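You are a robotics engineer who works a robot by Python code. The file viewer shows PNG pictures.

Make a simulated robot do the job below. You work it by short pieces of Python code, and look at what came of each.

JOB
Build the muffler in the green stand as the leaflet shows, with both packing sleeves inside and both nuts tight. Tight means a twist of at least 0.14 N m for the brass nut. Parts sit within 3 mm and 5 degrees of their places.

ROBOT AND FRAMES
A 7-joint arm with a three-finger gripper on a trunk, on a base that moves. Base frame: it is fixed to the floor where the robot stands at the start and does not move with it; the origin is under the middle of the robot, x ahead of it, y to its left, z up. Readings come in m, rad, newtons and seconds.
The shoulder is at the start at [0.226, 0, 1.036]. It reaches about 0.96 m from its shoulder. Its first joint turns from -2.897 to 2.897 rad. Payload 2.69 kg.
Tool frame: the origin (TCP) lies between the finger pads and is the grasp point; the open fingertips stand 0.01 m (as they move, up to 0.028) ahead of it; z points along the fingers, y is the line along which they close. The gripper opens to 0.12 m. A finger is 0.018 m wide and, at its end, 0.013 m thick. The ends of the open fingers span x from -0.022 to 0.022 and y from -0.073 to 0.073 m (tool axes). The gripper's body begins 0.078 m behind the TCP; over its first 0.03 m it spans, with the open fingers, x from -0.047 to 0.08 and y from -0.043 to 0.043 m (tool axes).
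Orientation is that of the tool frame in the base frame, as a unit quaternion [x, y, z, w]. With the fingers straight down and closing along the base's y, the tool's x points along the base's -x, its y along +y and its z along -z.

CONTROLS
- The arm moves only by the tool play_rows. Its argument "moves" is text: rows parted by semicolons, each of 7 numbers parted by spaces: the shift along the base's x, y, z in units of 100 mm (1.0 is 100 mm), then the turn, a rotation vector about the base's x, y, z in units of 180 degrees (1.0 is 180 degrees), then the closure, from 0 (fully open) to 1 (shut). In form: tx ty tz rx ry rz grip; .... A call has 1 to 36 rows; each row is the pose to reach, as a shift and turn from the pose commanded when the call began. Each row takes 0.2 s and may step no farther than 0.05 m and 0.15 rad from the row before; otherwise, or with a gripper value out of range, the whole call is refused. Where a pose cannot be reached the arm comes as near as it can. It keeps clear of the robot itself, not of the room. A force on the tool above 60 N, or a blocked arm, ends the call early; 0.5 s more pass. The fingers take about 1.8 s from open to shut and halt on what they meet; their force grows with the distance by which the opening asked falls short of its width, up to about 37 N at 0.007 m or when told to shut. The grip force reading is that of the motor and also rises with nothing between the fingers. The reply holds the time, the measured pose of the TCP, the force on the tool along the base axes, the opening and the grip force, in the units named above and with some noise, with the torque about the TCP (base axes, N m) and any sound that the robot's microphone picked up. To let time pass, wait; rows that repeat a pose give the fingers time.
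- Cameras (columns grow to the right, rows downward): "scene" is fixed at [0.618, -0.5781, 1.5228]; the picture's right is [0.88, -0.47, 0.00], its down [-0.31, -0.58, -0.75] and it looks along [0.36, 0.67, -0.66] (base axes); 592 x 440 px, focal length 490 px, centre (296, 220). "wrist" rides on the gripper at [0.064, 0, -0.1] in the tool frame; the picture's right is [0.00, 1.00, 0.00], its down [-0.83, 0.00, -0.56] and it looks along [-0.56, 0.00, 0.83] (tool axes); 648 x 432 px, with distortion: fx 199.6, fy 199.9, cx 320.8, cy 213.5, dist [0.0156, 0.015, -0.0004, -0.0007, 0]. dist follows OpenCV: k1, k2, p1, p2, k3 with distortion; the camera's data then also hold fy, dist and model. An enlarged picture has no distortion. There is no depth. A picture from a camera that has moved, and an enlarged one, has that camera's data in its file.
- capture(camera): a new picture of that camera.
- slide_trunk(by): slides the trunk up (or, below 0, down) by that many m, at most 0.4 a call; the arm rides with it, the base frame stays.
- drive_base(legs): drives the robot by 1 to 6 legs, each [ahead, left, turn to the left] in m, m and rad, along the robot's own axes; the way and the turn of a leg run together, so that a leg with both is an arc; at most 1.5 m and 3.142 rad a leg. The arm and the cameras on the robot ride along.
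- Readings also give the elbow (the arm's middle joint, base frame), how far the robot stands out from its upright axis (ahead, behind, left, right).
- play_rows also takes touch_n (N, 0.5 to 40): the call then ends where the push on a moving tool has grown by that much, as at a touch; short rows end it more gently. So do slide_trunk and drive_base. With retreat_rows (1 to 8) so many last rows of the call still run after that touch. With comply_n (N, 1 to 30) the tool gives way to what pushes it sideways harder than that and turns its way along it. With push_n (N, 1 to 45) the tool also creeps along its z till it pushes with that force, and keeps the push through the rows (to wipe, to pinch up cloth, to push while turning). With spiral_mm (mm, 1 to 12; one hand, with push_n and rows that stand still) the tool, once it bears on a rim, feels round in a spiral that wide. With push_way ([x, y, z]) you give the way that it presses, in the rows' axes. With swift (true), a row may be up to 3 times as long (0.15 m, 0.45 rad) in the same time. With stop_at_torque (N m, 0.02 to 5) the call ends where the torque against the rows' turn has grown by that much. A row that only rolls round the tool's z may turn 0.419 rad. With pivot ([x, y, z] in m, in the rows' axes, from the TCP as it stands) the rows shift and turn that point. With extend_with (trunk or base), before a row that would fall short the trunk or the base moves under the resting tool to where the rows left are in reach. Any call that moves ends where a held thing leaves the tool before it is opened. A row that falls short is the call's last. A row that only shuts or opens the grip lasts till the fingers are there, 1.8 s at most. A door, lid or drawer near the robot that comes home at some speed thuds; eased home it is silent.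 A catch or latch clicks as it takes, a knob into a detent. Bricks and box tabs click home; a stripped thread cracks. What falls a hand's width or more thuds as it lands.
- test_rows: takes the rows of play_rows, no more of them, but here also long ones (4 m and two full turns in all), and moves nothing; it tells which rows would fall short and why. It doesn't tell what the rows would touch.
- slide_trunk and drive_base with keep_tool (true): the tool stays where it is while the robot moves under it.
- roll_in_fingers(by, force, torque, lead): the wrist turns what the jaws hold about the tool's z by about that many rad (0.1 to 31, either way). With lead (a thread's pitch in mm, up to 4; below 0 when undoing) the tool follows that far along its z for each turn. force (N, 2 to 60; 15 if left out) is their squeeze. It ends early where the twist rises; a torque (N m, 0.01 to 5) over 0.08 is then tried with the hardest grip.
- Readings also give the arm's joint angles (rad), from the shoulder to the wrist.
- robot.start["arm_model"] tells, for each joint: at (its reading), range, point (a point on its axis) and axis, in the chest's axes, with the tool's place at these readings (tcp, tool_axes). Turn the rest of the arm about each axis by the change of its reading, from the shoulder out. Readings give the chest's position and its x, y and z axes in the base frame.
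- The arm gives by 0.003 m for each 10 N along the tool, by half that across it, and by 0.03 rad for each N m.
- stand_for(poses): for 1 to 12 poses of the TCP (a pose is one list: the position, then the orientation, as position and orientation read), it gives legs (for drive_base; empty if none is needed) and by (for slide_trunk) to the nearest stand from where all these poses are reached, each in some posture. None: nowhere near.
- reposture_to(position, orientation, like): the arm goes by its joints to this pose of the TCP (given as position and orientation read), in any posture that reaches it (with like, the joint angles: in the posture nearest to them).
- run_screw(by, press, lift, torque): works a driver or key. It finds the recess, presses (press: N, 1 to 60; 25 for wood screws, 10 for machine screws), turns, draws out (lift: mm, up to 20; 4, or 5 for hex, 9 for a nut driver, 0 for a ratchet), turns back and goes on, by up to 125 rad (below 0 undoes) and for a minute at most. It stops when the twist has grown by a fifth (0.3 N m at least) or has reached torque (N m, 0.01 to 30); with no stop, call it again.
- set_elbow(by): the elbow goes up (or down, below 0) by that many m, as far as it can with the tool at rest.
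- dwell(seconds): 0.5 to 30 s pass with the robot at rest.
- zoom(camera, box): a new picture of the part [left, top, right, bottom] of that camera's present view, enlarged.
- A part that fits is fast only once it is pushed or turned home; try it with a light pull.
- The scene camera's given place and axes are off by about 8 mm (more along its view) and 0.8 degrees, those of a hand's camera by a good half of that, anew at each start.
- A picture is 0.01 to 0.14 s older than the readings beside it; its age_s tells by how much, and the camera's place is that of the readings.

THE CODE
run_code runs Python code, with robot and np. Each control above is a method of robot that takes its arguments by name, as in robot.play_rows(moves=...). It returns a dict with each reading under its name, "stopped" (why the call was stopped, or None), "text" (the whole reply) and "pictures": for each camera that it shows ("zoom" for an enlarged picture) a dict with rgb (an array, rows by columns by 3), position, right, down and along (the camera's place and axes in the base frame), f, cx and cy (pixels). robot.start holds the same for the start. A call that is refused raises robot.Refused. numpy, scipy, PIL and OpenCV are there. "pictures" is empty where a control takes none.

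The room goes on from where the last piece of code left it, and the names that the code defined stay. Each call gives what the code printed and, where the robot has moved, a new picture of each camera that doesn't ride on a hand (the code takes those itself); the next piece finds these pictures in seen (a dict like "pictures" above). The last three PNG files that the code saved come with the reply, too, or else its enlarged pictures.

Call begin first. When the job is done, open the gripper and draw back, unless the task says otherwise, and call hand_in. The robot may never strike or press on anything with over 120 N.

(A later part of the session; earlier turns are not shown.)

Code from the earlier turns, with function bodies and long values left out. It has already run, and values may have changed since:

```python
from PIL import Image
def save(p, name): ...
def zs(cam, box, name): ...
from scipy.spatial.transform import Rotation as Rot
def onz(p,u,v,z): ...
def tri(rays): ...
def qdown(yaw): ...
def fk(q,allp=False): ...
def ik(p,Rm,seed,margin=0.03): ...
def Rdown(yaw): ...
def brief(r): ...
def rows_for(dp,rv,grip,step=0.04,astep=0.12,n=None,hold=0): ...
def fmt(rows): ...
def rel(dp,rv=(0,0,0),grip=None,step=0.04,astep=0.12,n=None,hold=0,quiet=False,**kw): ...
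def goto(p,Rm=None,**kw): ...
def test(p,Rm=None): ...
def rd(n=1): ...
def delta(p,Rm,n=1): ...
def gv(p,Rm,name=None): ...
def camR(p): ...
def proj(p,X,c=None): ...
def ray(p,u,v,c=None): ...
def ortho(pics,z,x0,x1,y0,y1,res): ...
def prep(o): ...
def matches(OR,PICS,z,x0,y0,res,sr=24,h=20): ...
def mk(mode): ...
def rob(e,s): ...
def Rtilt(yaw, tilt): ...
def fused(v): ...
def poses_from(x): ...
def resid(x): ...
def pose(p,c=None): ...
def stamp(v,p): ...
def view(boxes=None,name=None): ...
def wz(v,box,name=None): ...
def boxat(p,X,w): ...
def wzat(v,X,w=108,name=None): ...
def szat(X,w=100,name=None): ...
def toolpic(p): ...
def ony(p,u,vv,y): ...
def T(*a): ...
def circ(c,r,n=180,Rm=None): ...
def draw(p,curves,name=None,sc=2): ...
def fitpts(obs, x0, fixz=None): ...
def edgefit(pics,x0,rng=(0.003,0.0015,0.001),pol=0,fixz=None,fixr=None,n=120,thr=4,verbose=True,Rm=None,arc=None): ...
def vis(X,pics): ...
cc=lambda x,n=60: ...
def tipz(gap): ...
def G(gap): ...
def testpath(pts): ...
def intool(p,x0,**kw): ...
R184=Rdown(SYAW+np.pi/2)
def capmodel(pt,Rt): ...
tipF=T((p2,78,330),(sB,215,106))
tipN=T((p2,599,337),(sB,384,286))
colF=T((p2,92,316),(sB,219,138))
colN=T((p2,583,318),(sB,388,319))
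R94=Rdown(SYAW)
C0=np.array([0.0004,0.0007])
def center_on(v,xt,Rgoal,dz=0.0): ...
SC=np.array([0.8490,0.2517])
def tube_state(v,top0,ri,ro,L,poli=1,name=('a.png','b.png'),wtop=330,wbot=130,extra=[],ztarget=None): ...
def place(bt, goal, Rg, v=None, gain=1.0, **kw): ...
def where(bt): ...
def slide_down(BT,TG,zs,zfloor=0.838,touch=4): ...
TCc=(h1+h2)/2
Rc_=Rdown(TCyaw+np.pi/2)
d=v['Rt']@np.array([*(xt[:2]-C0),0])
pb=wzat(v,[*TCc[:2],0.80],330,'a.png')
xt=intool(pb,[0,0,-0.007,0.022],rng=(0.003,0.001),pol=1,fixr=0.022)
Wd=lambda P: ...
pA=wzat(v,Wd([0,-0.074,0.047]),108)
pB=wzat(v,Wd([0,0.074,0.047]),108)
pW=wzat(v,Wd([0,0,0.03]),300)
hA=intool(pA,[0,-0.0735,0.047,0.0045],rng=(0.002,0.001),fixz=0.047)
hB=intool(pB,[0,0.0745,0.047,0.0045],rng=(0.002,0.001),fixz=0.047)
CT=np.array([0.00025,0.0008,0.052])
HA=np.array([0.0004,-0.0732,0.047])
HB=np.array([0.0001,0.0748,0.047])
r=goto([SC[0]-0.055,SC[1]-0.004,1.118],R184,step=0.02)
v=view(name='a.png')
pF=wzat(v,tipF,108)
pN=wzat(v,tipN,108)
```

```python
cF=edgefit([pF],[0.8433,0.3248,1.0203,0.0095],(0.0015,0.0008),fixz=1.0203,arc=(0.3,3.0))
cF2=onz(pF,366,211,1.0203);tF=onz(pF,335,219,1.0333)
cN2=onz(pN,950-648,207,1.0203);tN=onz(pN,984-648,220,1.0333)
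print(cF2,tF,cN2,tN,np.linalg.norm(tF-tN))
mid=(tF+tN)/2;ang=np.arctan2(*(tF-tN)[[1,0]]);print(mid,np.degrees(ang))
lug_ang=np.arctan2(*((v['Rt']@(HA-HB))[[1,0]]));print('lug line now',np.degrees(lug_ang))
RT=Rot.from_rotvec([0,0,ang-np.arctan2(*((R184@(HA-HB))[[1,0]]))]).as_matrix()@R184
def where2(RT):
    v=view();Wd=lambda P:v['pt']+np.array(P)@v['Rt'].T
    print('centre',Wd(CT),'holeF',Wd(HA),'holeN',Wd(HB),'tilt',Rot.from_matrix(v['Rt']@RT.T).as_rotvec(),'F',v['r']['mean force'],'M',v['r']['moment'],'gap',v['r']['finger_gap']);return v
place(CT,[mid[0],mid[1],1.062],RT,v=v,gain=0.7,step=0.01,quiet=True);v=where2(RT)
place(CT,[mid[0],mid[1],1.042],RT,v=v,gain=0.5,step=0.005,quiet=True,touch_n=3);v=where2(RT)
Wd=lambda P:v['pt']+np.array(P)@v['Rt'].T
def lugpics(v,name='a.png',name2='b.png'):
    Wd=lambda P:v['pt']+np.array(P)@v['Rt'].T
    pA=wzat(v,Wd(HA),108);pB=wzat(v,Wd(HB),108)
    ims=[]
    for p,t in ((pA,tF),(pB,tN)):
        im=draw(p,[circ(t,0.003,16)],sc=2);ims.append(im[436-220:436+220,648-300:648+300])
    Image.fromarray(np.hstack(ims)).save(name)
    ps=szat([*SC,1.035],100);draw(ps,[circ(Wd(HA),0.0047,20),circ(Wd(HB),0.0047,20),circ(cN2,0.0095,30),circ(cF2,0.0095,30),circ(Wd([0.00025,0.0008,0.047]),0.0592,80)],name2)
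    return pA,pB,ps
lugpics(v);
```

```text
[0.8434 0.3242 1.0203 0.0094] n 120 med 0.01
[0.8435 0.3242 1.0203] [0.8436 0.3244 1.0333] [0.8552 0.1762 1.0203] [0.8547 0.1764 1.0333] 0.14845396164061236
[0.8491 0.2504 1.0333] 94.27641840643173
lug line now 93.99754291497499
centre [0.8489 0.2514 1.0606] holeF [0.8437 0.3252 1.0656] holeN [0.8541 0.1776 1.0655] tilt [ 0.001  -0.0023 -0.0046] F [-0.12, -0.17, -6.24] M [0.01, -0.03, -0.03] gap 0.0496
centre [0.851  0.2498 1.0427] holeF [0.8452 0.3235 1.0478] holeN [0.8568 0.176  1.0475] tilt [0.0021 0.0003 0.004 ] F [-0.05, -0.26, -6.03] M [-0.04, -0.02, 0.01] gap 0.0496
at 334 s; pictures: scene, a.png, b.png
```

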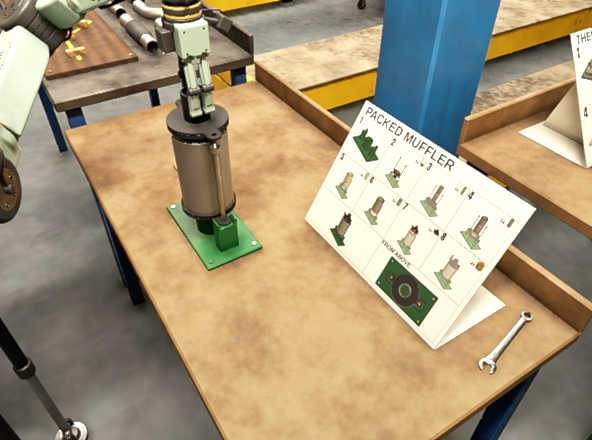

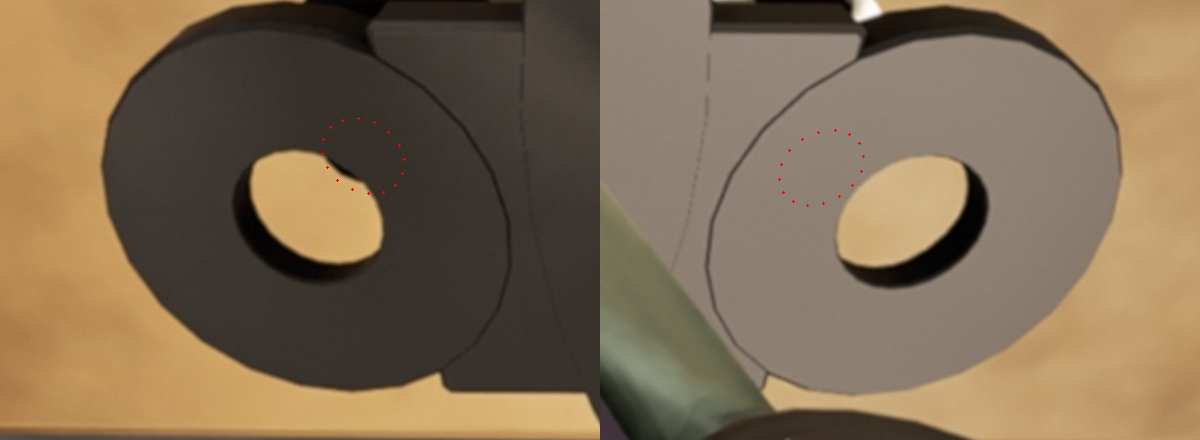

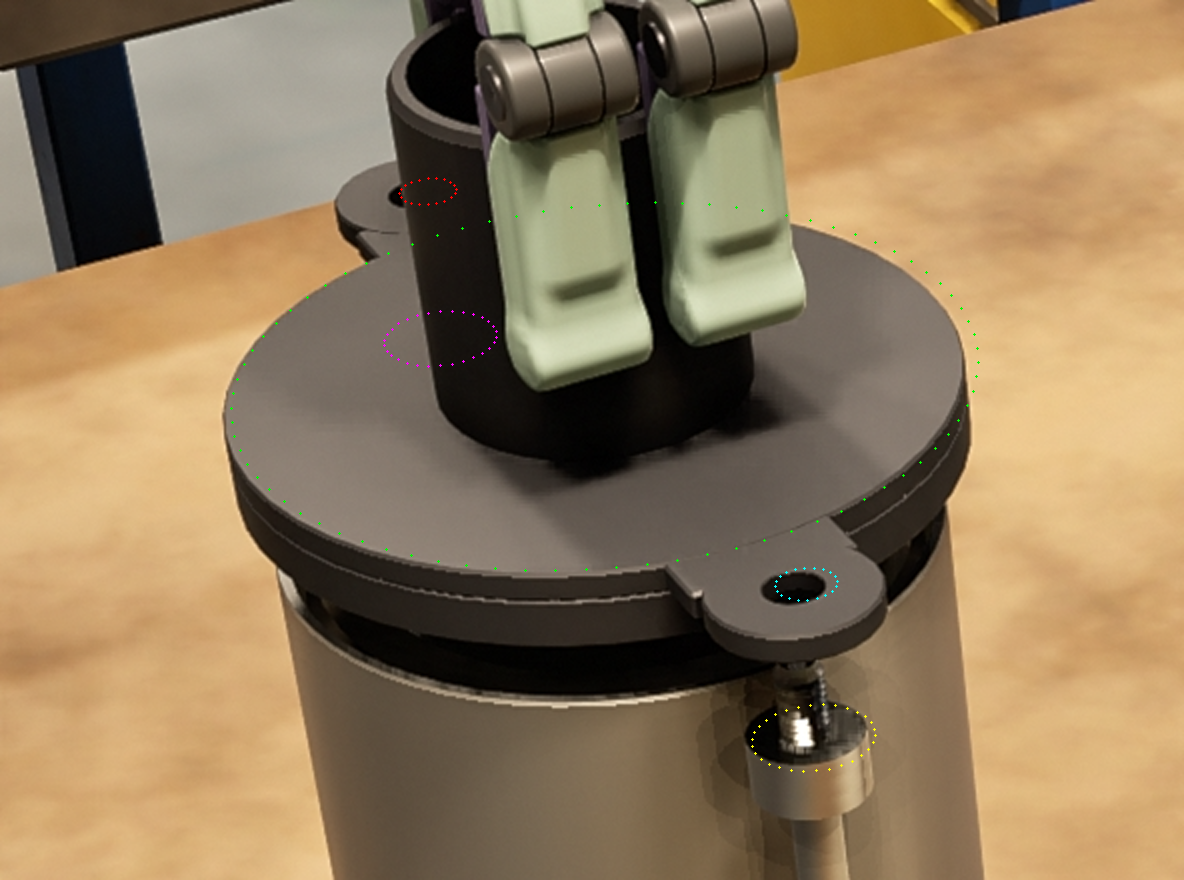

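```python
r=rel([-0.0008,0.0003,0],[0,0,-0.0015],n=1,hold=1,quiet=True)
r=rel([0,0,-0.0065],step=0.001,touch_n=3,quiet=True)
v=where2(RT);lugpics(v);
```

```text
centre [0.8495 0.25   1.0355] holeF [0.8437 0.3238 1.0406] holeN [0.8552 0.1762 1.0403] tilt [ 0.0019 -0.0013  0.0035] F [-0.1, -0.04, -5.81] M [0.0, 0.02, 0.01] gap 0.0496
at 337 s; pictures: scene, a.png, b.png
```

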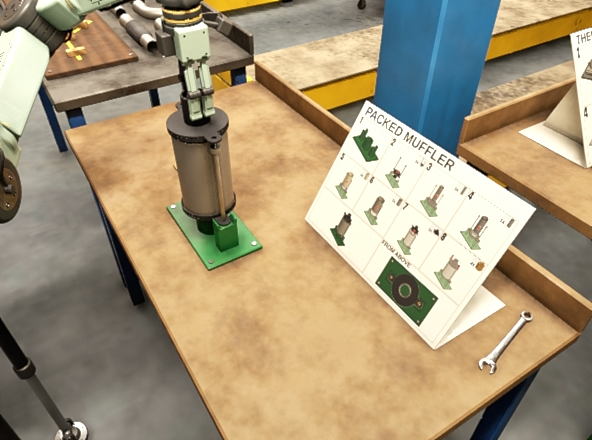

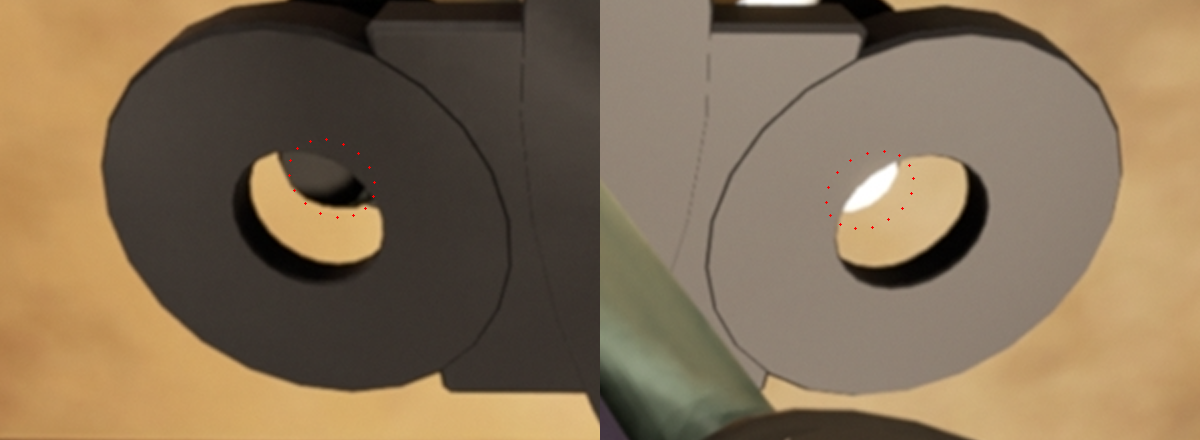

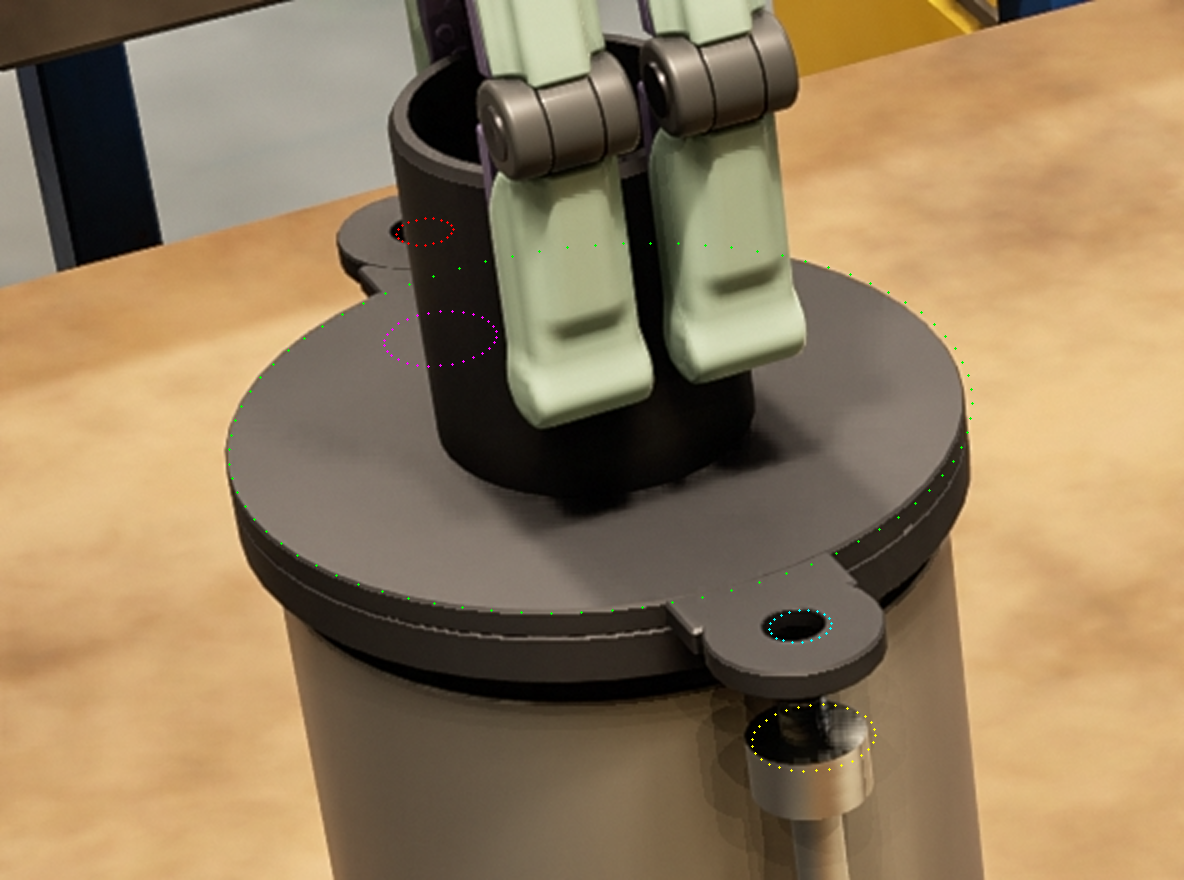

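```python
r=rel([0.0001,0.0009,0],n=1,hold=1,quiet=True)
r=rel([0,0,-0.019],step=0.001,touch_n=7)
v=where2(RT);lugpics(v);
```

```text
t 341.7 stop: stopped in row 19: the force on the tool changed by as much as was asked; the commanded pose now lies on the row's line, as far along as the tool got pos [0.8492 0.2525 1.0733] q [0.999 0.04  0.001 0.   ] F [1.3, 0.0, -5.9] M [-0.05, -0.01, 0.01] gap 0.0496 gf 35.6
    ["joints allow a turn about the tool's z of: [4.014, -0.873]", "stopped in row 19: the force on the tool changed by as much as was asked; the commanded pose now lies on the row's line, as far along as the tool got"]
centre [0.848  0.2513 1.0219] holeF [0.8423 0.3251 1.027 ] holeN [0.8537 0.1775 1.0268] tilt [ 0.0015 -0.0014  0.0031] F [0.81, 0.47, -5.49] M [0.05, -0.01, -0.02] gap 0.0496
at 342 s; pictures: scene, a.png, b.png
```

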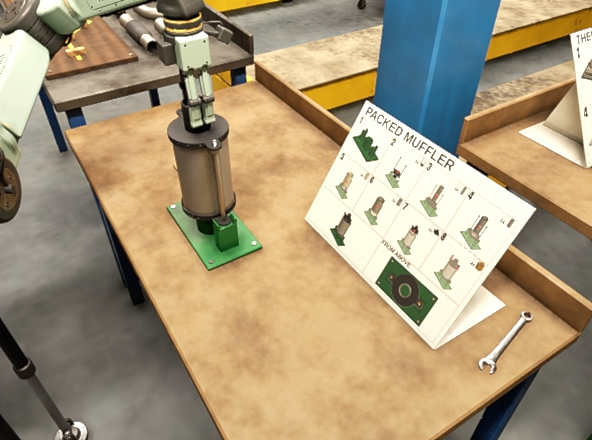

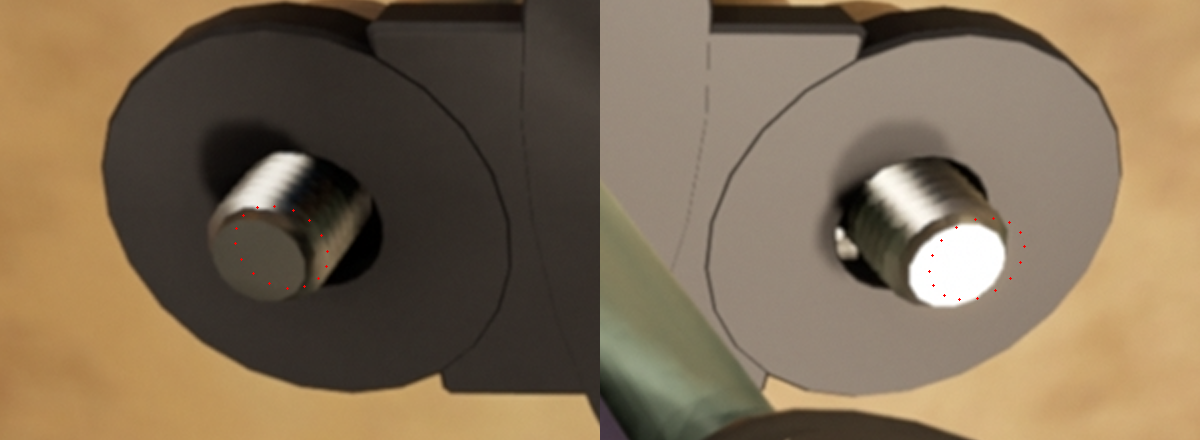

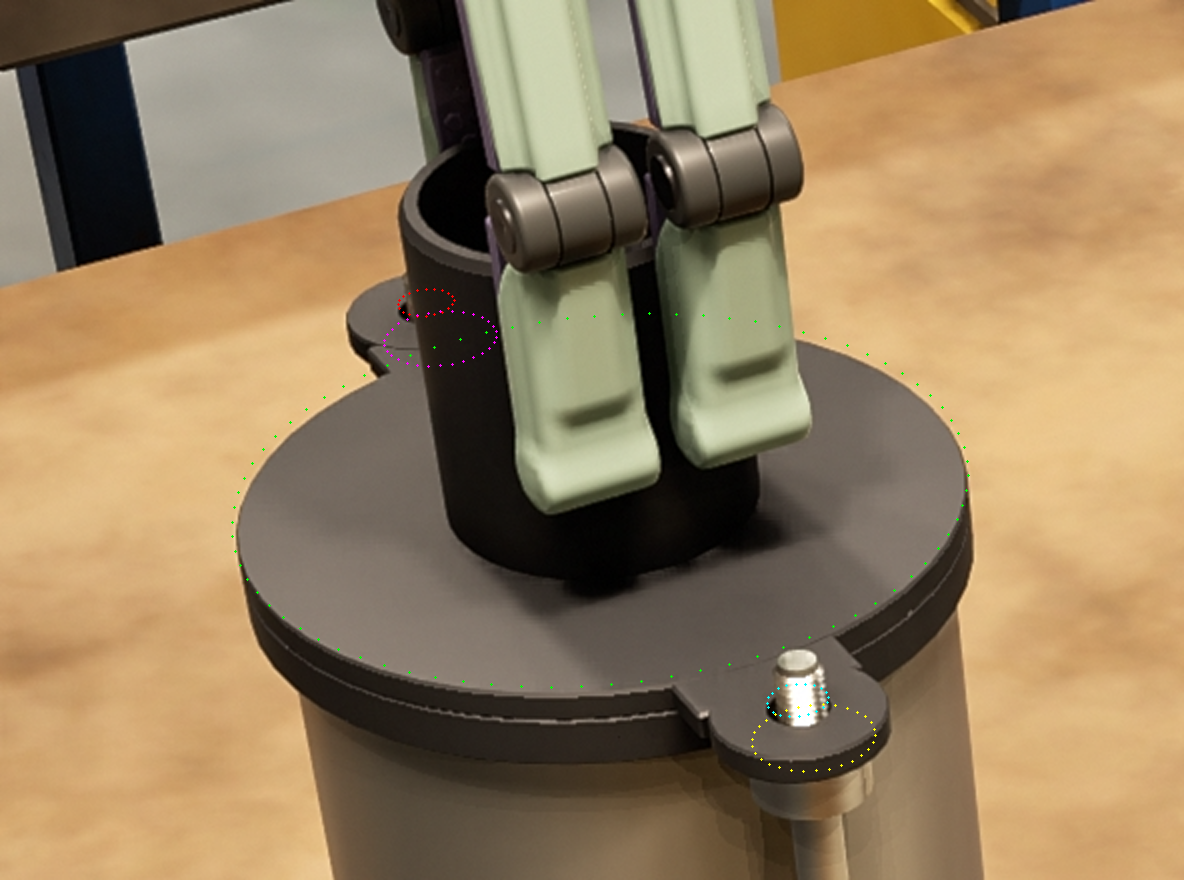

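```python
r=rel([0.0005,0,-0.004],n=4,hold=3)
r=rel([0,0,0.002],n=1,hold=1,quiet=True)
r=rel([0,0,0],grip=G(0.07),n=1,hold=1,quiet=True)
r=rel([0,0,0.06],step=0.015)
v=view();pa=wzat(v,[*SC,1.03],260,'a.png');pF=wzat(v,tF,108);pN=wzat(v,tN,108)
ps=szat([*SC,1.035],100,'b.png')
capT=edgefit([pa,ps],[*SC,1.026,0.059],(0.002,0.001))
pipeT=edgefit([pa,ps],[*SC,1.08,0.022],(0.002,0.001),pol=1)
```

```text
t 343.6 stop: None pos [0.8477 0.2516 1.0734] q [0.999 0.041 0.001 0.001] F [0.2, -0.9, 1.7] M [-0.03, -0.01, 0.0] gap 0.0496 gf 36.1
    ['mean force: [0.75, -0.07, 2.72]', "joints allow a turn about the tool's z of: [4.014, -0.698]"]
t 347.5 stop: None pos [0.8485 0.2523 1.1299] q [0.999 0.04  0.001 0.   ] F [-0.2, -0.6, -0.4] M [0.0, -0.02, 0.0] gap 0.0705 gf 0.1
    ["joints allow a turn about the tool's z of: [4.014, -0.349]"]
[0.8488 0.2509 1.025  0.0586] n 188 med 0.2
[0.849  0.251  1.0803 0.0218] n 210 med 0.18
at 348 s; pictures: scene, a.png, b.png
```

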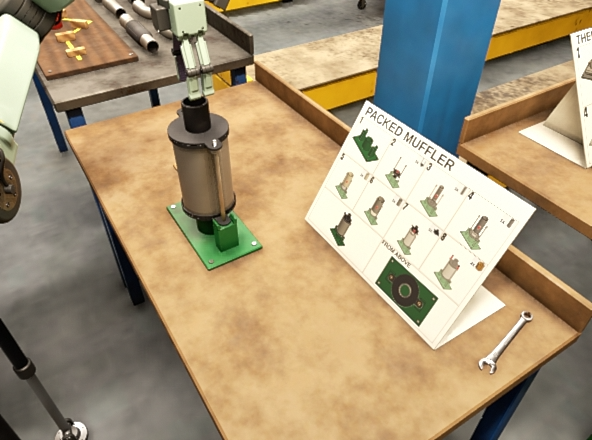

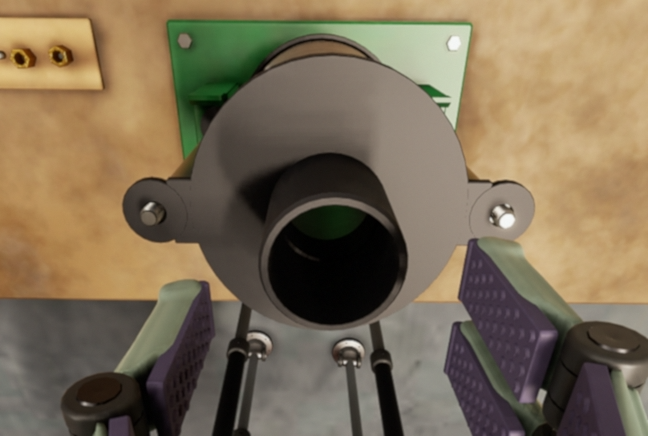

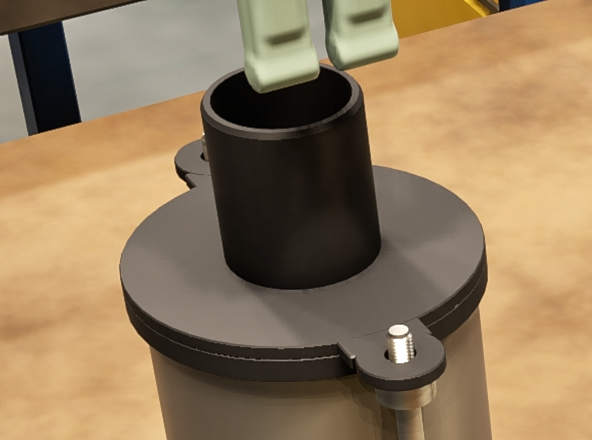

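```python
r=goto([0.87,0.49,1.12],R184,grip=G(0.04),quiet=True)
r=goto([0.86,0.49,0.90],R184,step=0.025,quiet=True);print(r['elbow'],r['joint angles'])
vn1=view();NB=np.array([0.875,0.485,0.775]);n1=wzat(vn1,NB,108,'a.png')
r=goto([0.875,0.52,0.87],R94,step=0.025,quiet=True);print(r['elbow'],r['joint angles'])
vn2=view();n2=wzat(vn2,NB,108,'b.png')
```

```text
[0.5088, 0.5721, 1.0976] [-1.536, 1.74, 1.436, 1.822, 1.377, 1.658, -0.394]
[0.5184, 0.5718, 1.0646] [-1.511, 1.639, 1.447, 1.731, 1.48, 1.679, 1.262]
at 358 s; pictures: scene, a.png, b.png
```

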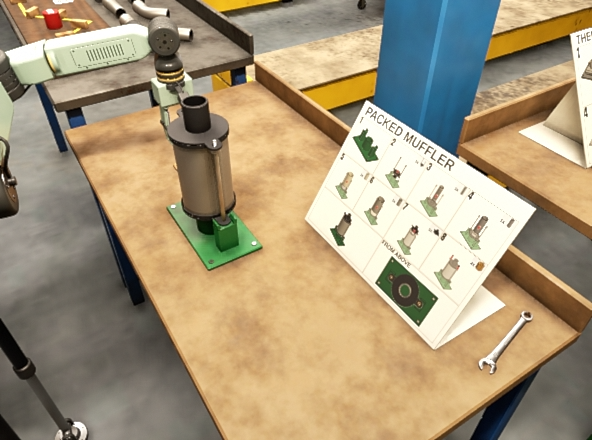

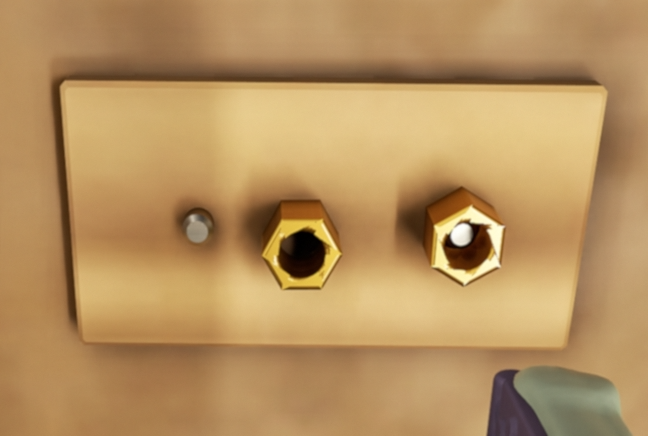

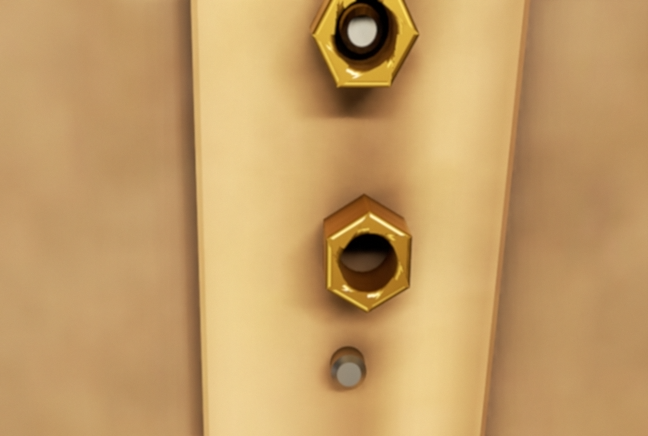

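```python
N2=T((n1,302,259),(n2,368,261));N1=T((n1,468,246),(n2,364,35))
pin2=T((n1,196,231),(n2,348,373));pin1=T((n1,461,235),(n2,362,31))
base2=T((n1,281,201),(n2,325,212)) if False else None
def hexof(p,pts,z):
    P=np.array([onz(p,u,vv,z) for u,vv in pts]);c=P.mean(0);a=np.arctan2(P[:,1]-c[1],P[:,0]-c[0])
    print(c,'corner r',np.linalg.norm(P-c,axis=1).mean(),'corner angle',np.degrees(np.angle(np.exp(6j*a).mean())/6));return c,np.angle(np.exp(6j*a).mean())/6
hexof(n1,[(262,259),(280,227),(323,226),(342,258),(321,289),(283,289)],N2[2]-0.0005)
hexof(n2,[(368,210),(411,235),(410,287),(368,311),(326,287),(325,235)],N2[2]-0.0005)
hexof(n1,[(472,205),(505,228),(500,266),(464,286),(432,264),(435,223)],N1[2]-0.0005)
# board height from the nut's foot corner
for z in (0.764,0.766,0.768,0.770): print(z,np.linalg.norm(onz(n2,364,194,z)[:2]-onz(n2,368,210,N2[2]-0.0005)[:2]),np.linalg.norm(onz(n1,281,201,z)[:2]-onz(n1,280,227,N2[2]-0.0005)[:2]))
```

```text
[0.8689 0.4891 0.7814] [0. 0.]
[0.8734 0.459  0.7808] [0.4 0.4]
[0.8693 0.5095 0.7715] [0.3 0.3]
[0.8731 0.459  0.7725] [0.3 0.3]
[0.8689 0.4891 0.7809] corner r 0.007077499717622642 corner angle -23.996442301416028
[0.8688 0.4893 0.7809] corner r 0.007546753008537372 corner angle -24.261242397911023
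[0.8736 0.4587 0.7803] corner r 0.007383659091311602 corner angle 3.3591270892457663
0.764 0.0008363634578228224 0.0005772709727797957
0.766 0.00047627866338437386 0.000985522802828443
0.768 0.00018013320191981812 0.0014496232091145318
0.77 0.00034106252989338015 0.001929688714933243
at 358 s; pictures: none, as the robot has not moved
```

```python
Rn=Rdown(np.radians(95.8))
r=goto([N2[0],N2[1],0.83],Rn,grip=G(0.024),step=0.015,quiet=True)
def nutlook(v,ztop_world=None,zt=None,name='a.png',r0=0.0040):
    if zt is None: zt=v['pt'][2]-ztop_world
    p=wzat(v,v['pt']+v['Rt']@np.array([0,0,zt]),108)
    q=toolpic(p)
    a=np.radians(np.arange(0,360,60));H=np.c_[0.0075*np.cos(a)+C0[0],0.0075*np.sin(a)+C0[1],np.full(6,zt+0.0005)]
    E=np.vstack([H[i]+(H[(i+1)%6]-H[i])*t for i in range(6) for t in np.linspace(0,1,6)])
    draw(q,[E,circ([C0[0],C0[1],zt],r0,24)],name);print('zt',zt);return q
v=view();print(v['pt'],Rot.from_matrix(v['Rt']@Rn.T).as_rotvec());q=nutlook(v,0.7812)
```

```text
[0.868  0.4877 0.8289] [-0.0013 -0.0007 -0.0033]
zt 0.04770039881488741
at 360 s; pictures: scene, a.png
```

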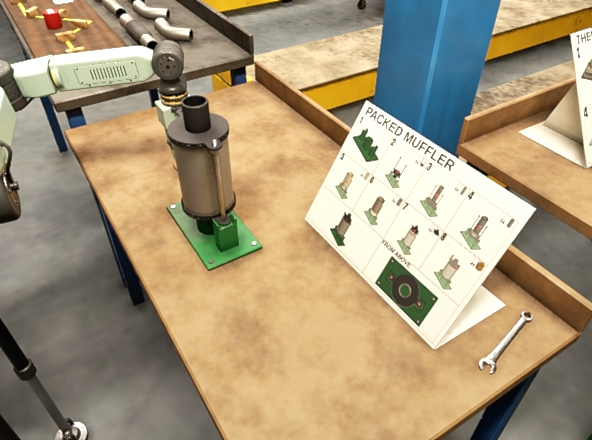

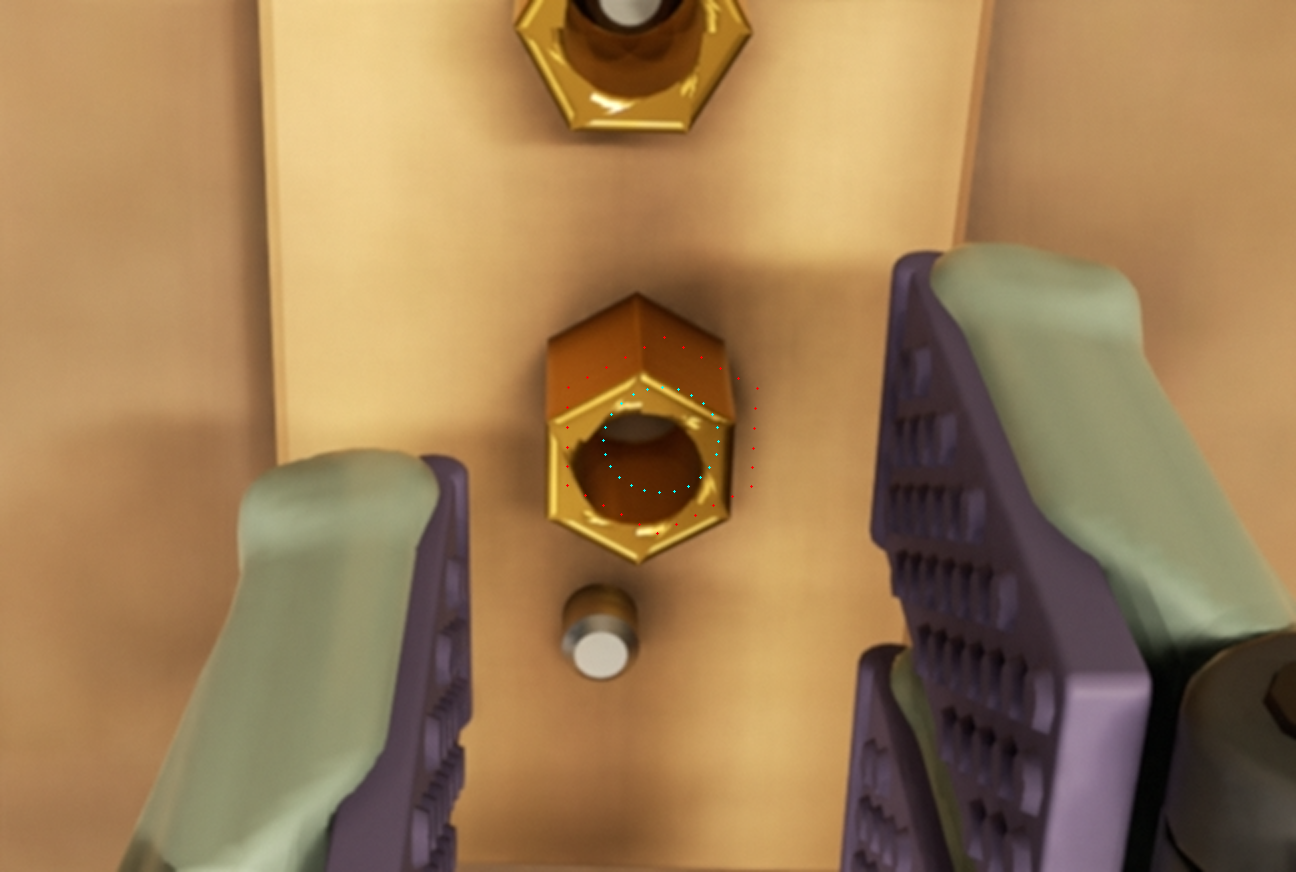

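```python
def px2(u,vv): return (u-0.5)/2,(vv-0.5)/2
for uv in [(896,256),(872,538),(862,650),(466,462),(471,718)]:
    print(onz(q,*px2(*uv),0.0265))
c=onz(q,*px2(639,469),0.0477);print(c)
d=v['Rt']@np.array([*(c[:2]-C0),0])
r=rel([d[0],d[1],-0.018],[0.0007,0.0003,0.002],n=3,hold=1,quiet=True)
v=view();print(v['pt'],Rot.from_matrix(v['Rt']@Rn.T).as_rotvec());q=nutlook(v,0.7812)
```

```text
[0.0222 0.0128 0.0265]
[0.0041 0.0128 0.0265]
[-0.0039  0.0128  0.0265]
[ 0.0091 -0.012   0.0265]
[-0.0091 -0.0119  0.0265]
[-0.0018 -0.0008  0.0477]
[0.8696 0.4912 0.8113] [ 0.0004 -0.0001 -0.0018]
zt 0.030068298280199746
at 361 s; pictures: scene, a.png
```

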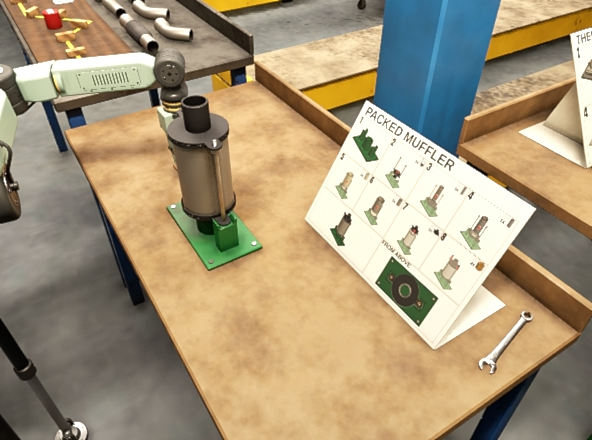

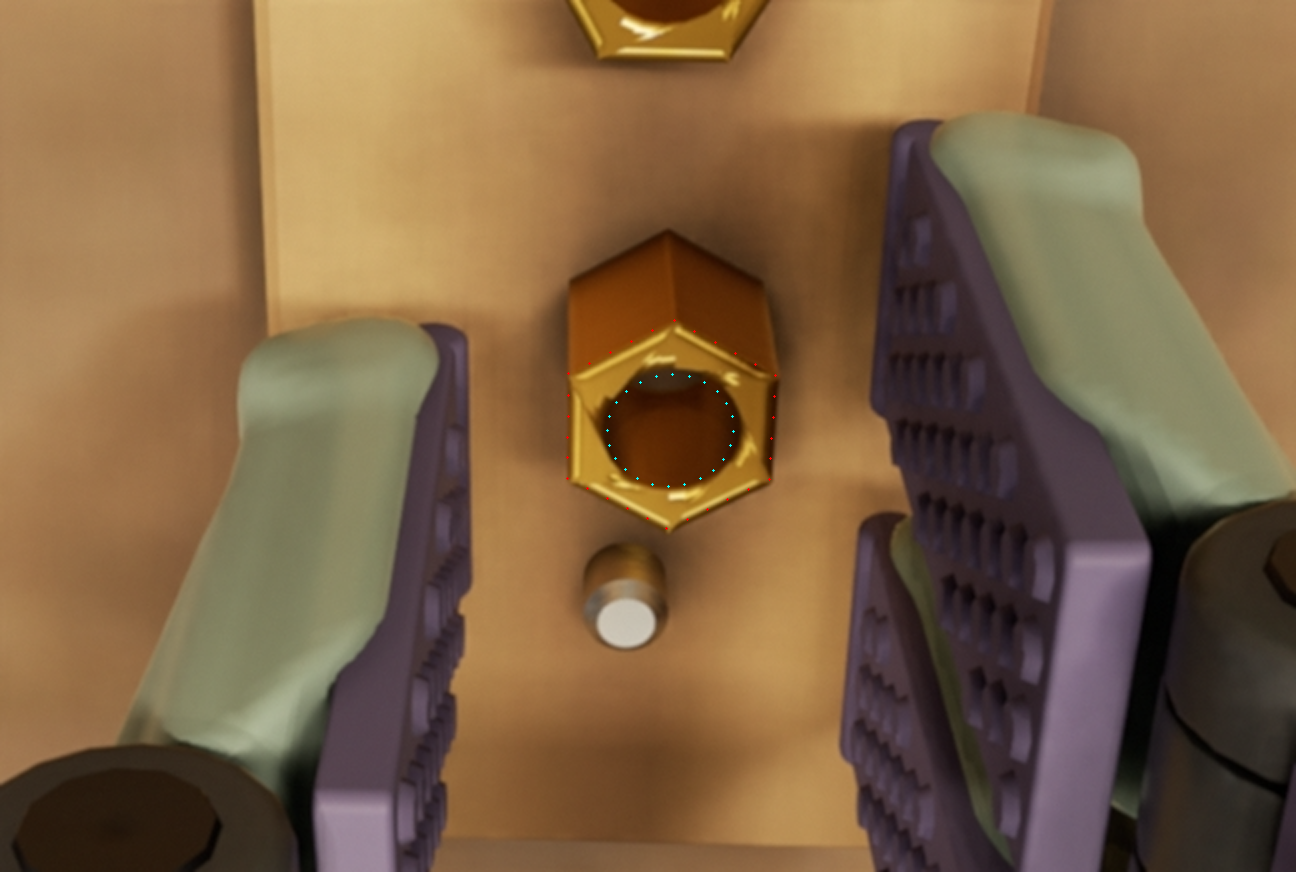

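```python
C0=np.array([0.0001,0.0004])
d=v['Rt']@np.array([0.0004,0.0003,0])
r=rel([d[0],d[1],-0.014],step=0.002,touch_n=3)
v=view();q=nutlook(v,0.7812,name='a.png')
r=rel([0,0,0],grip=G(0.015),n=1,quiet=True)
r=rel([0,0,0],grip=G(0.0075),n=1,hold=2)
r=rel([0,0,0.03],n=4,hold=1)
v=view();q=nutlook(v,zt=0.016,name='b.png')
```

```text
t 363.4 stop: None pos [0.8691 0.4908 0.7982] q [ 0.745 -0.668  0.001 -0.001] F [0.8, 0.2, 1.3] M [-0.03, -0.02, 0.0] gap 0.0245 gf 0.1
    ["joints allow a turn about the tool's z of: [1.745, -4.014]"]
zt 0.017022935738665645
t 366.1 stop: None pos [0.8692 0.4909 0.7983] q [ 0.745 -0.668  0.001 -0.001] F [-0.6, 0.4, 0.6] M [-0.05, -0.05, -0.01] gap 0.0132 gf 21.5
    ['mean force: [-0.13, 0.05, 0.11]', "joints allow a turn about the tool's z of: [1.745, -4.014]"]
t 367.3 stop: None pos [0.8691 0.4909 0.8277] q [ 0.745 -0.668  0.001 -0.001] F [-0.5, -0.3, 0.3] M [0.0, 0.02, 0.01] gap 0.0132 gf 21.8
    ["joints allow a turn about the tool's z of: [1.745, -4.189]"]
zt 0.016
at 368 s; pictures: scene, a.png, b.png
```

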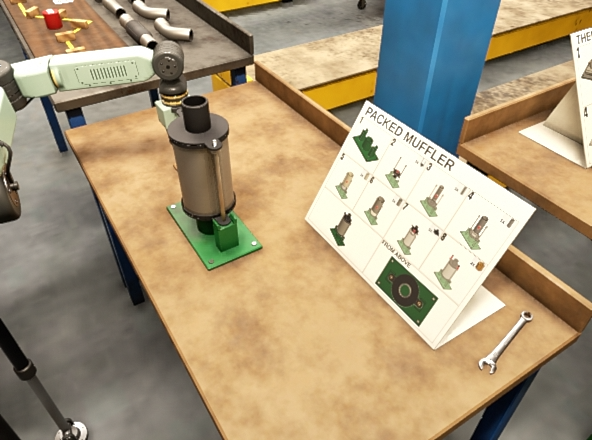

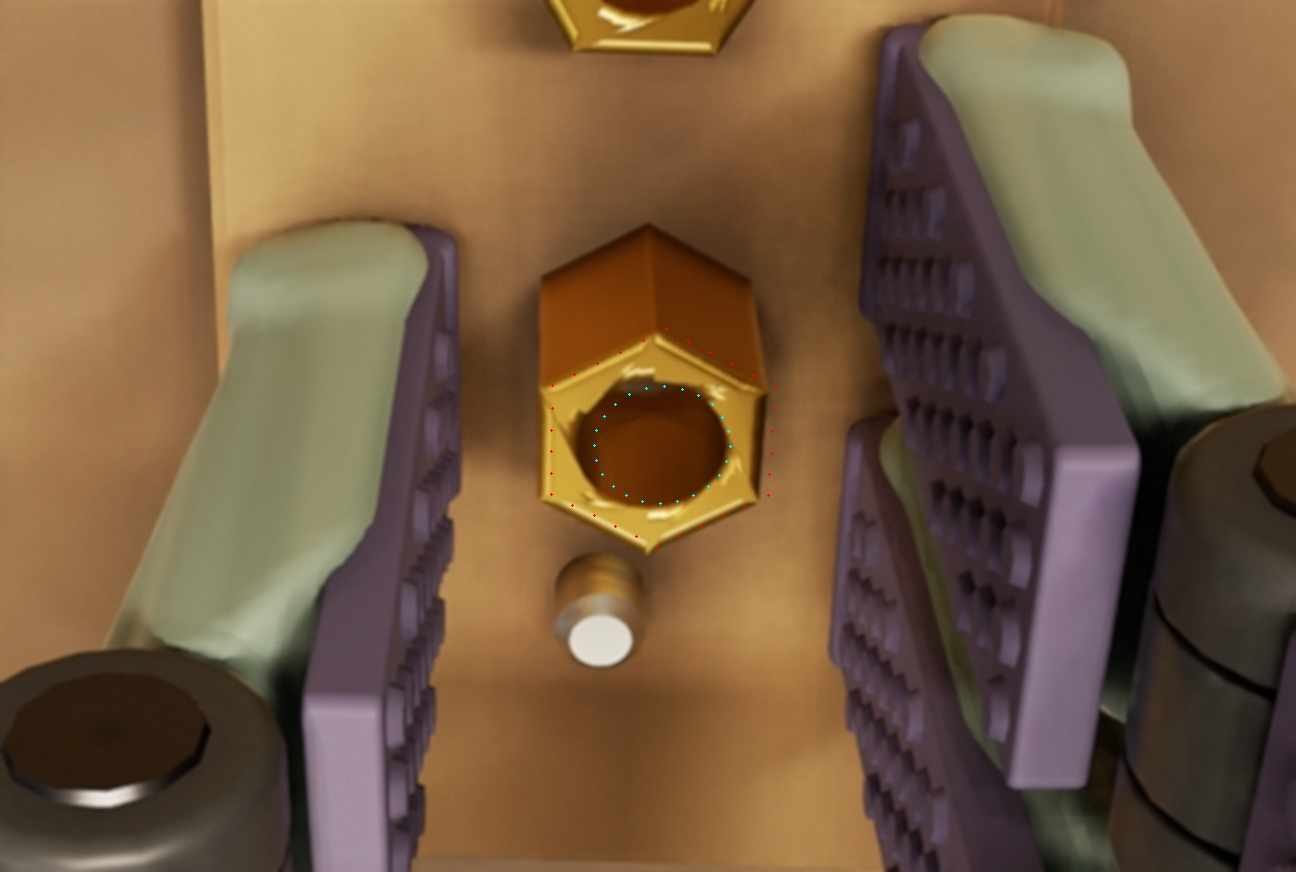

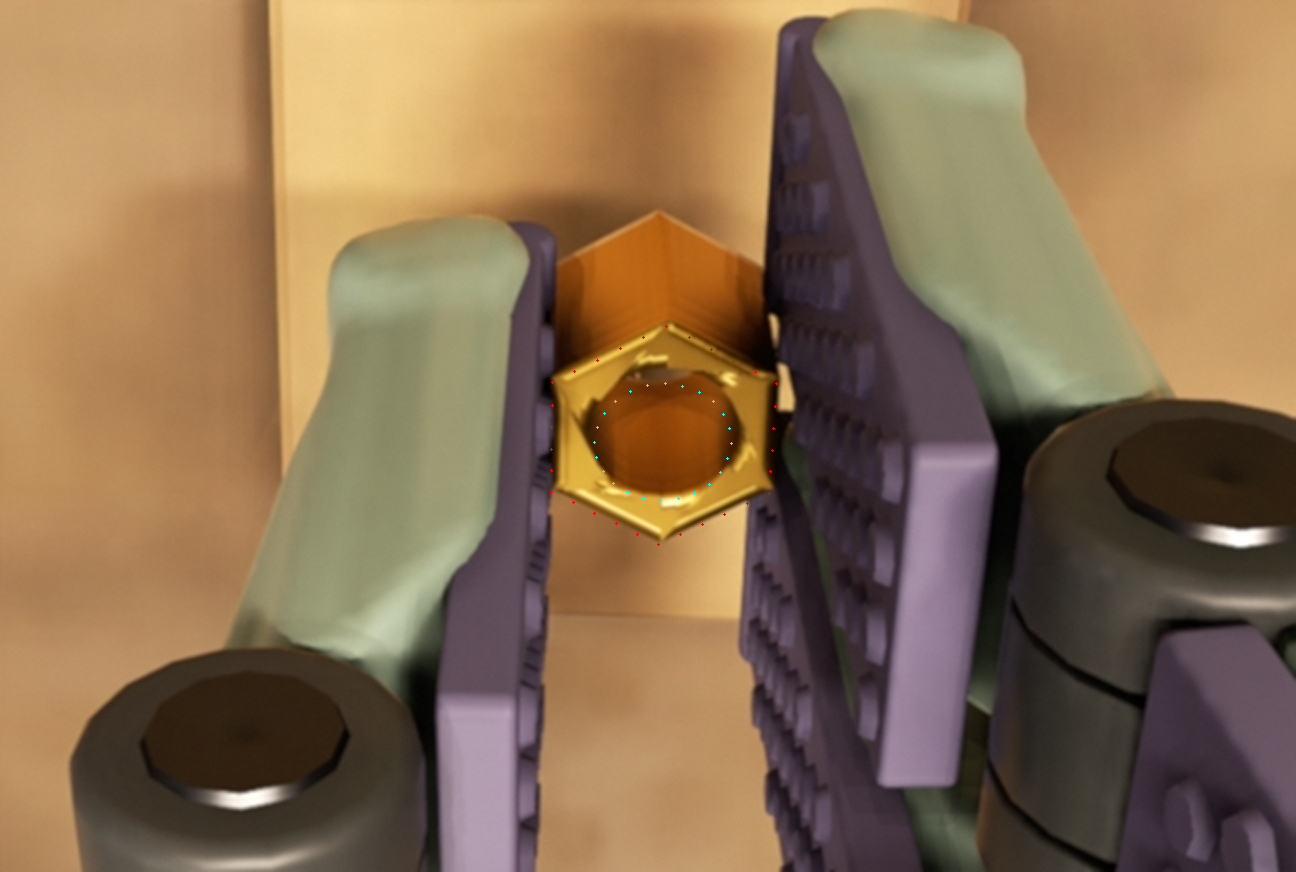

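```python
def onx(p,u,vv,x):
    o,d=ray(p,u,vv);return o+d*(x-o[0])/d[0]
print(onx(q,*px2(659,211),0.0076),onx(q,*px2(666,323),0.0076),onx(q,*px2(662,540),-0.0074))
NBT=np.array([0.0001,0.0004,0.0315])
r=goto([0.87,0.49,1.135],R184,step=0.03,quiet=True)
r=goto([tN[0],tN[1],1.135],R184,step=0.025,quiet=True)
r=goto([tN[0],tN[1],1.085],R184,step=0.015);print(r['joint angles'])
def studlook(v,t,name='a.png',name2='b.png',scene=True):
    Wd=lambda P:v['pt']+np.array(P)@v['Rt'].T
    b=Wd(NBT);print('nut bottom',b,'tool z',v['Rt'][:,2],'F',v['r']['mean force'],'M',v['r']['moment'],'gap',v['r']['finger_gap'])
    p=wzat(v,Wd([0.003,0,0.035]),108);draw(p,[circ(t,0.003,20),circ([t[0],t[1],1.0255],0.0135,40),circ(b,0.0065,24)],name)
    ps=None
    if scene:
        ps=szat([t[0],t[1],1.042],60);draw(ps,[circ(t,0.003,20),circ([t[0],t[1],1.0255],0.0135,40),circ(b,0.007,24)],name2)
    return p,ps
v=view();p,ps=studlook(v,tN)
```

```text
[0.0076 0.0005 0.0313] [0.0076 0.0004 0.0168] [-0.0074  0.0007  0.017 ]
t 376.5 stop: None pos [0.8548 0.1778 1.0849] q [ 0.999  0.04   0.001 -0.001] F [-0.4, -0.4, 0.7] M [0.02, -0.05, 0.03] gap 0.0132 gf 21.2
    ["joints allow a turn about the tool's z of: [4.189, -1.92]"]
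[-1.0, 2.068, 1.112, 1.826, 0.955, 1.831, -1.114]
nut bottom [0.8547 0.1765 1.0533] tool z [ 0.0006  0.0007 -1.    ] F [-0.15, 0.2, 0.39] M [0.0, 0.0, 0.0] gap 0.0132
at 377 s; pictures: scene, a.png, b.png
```

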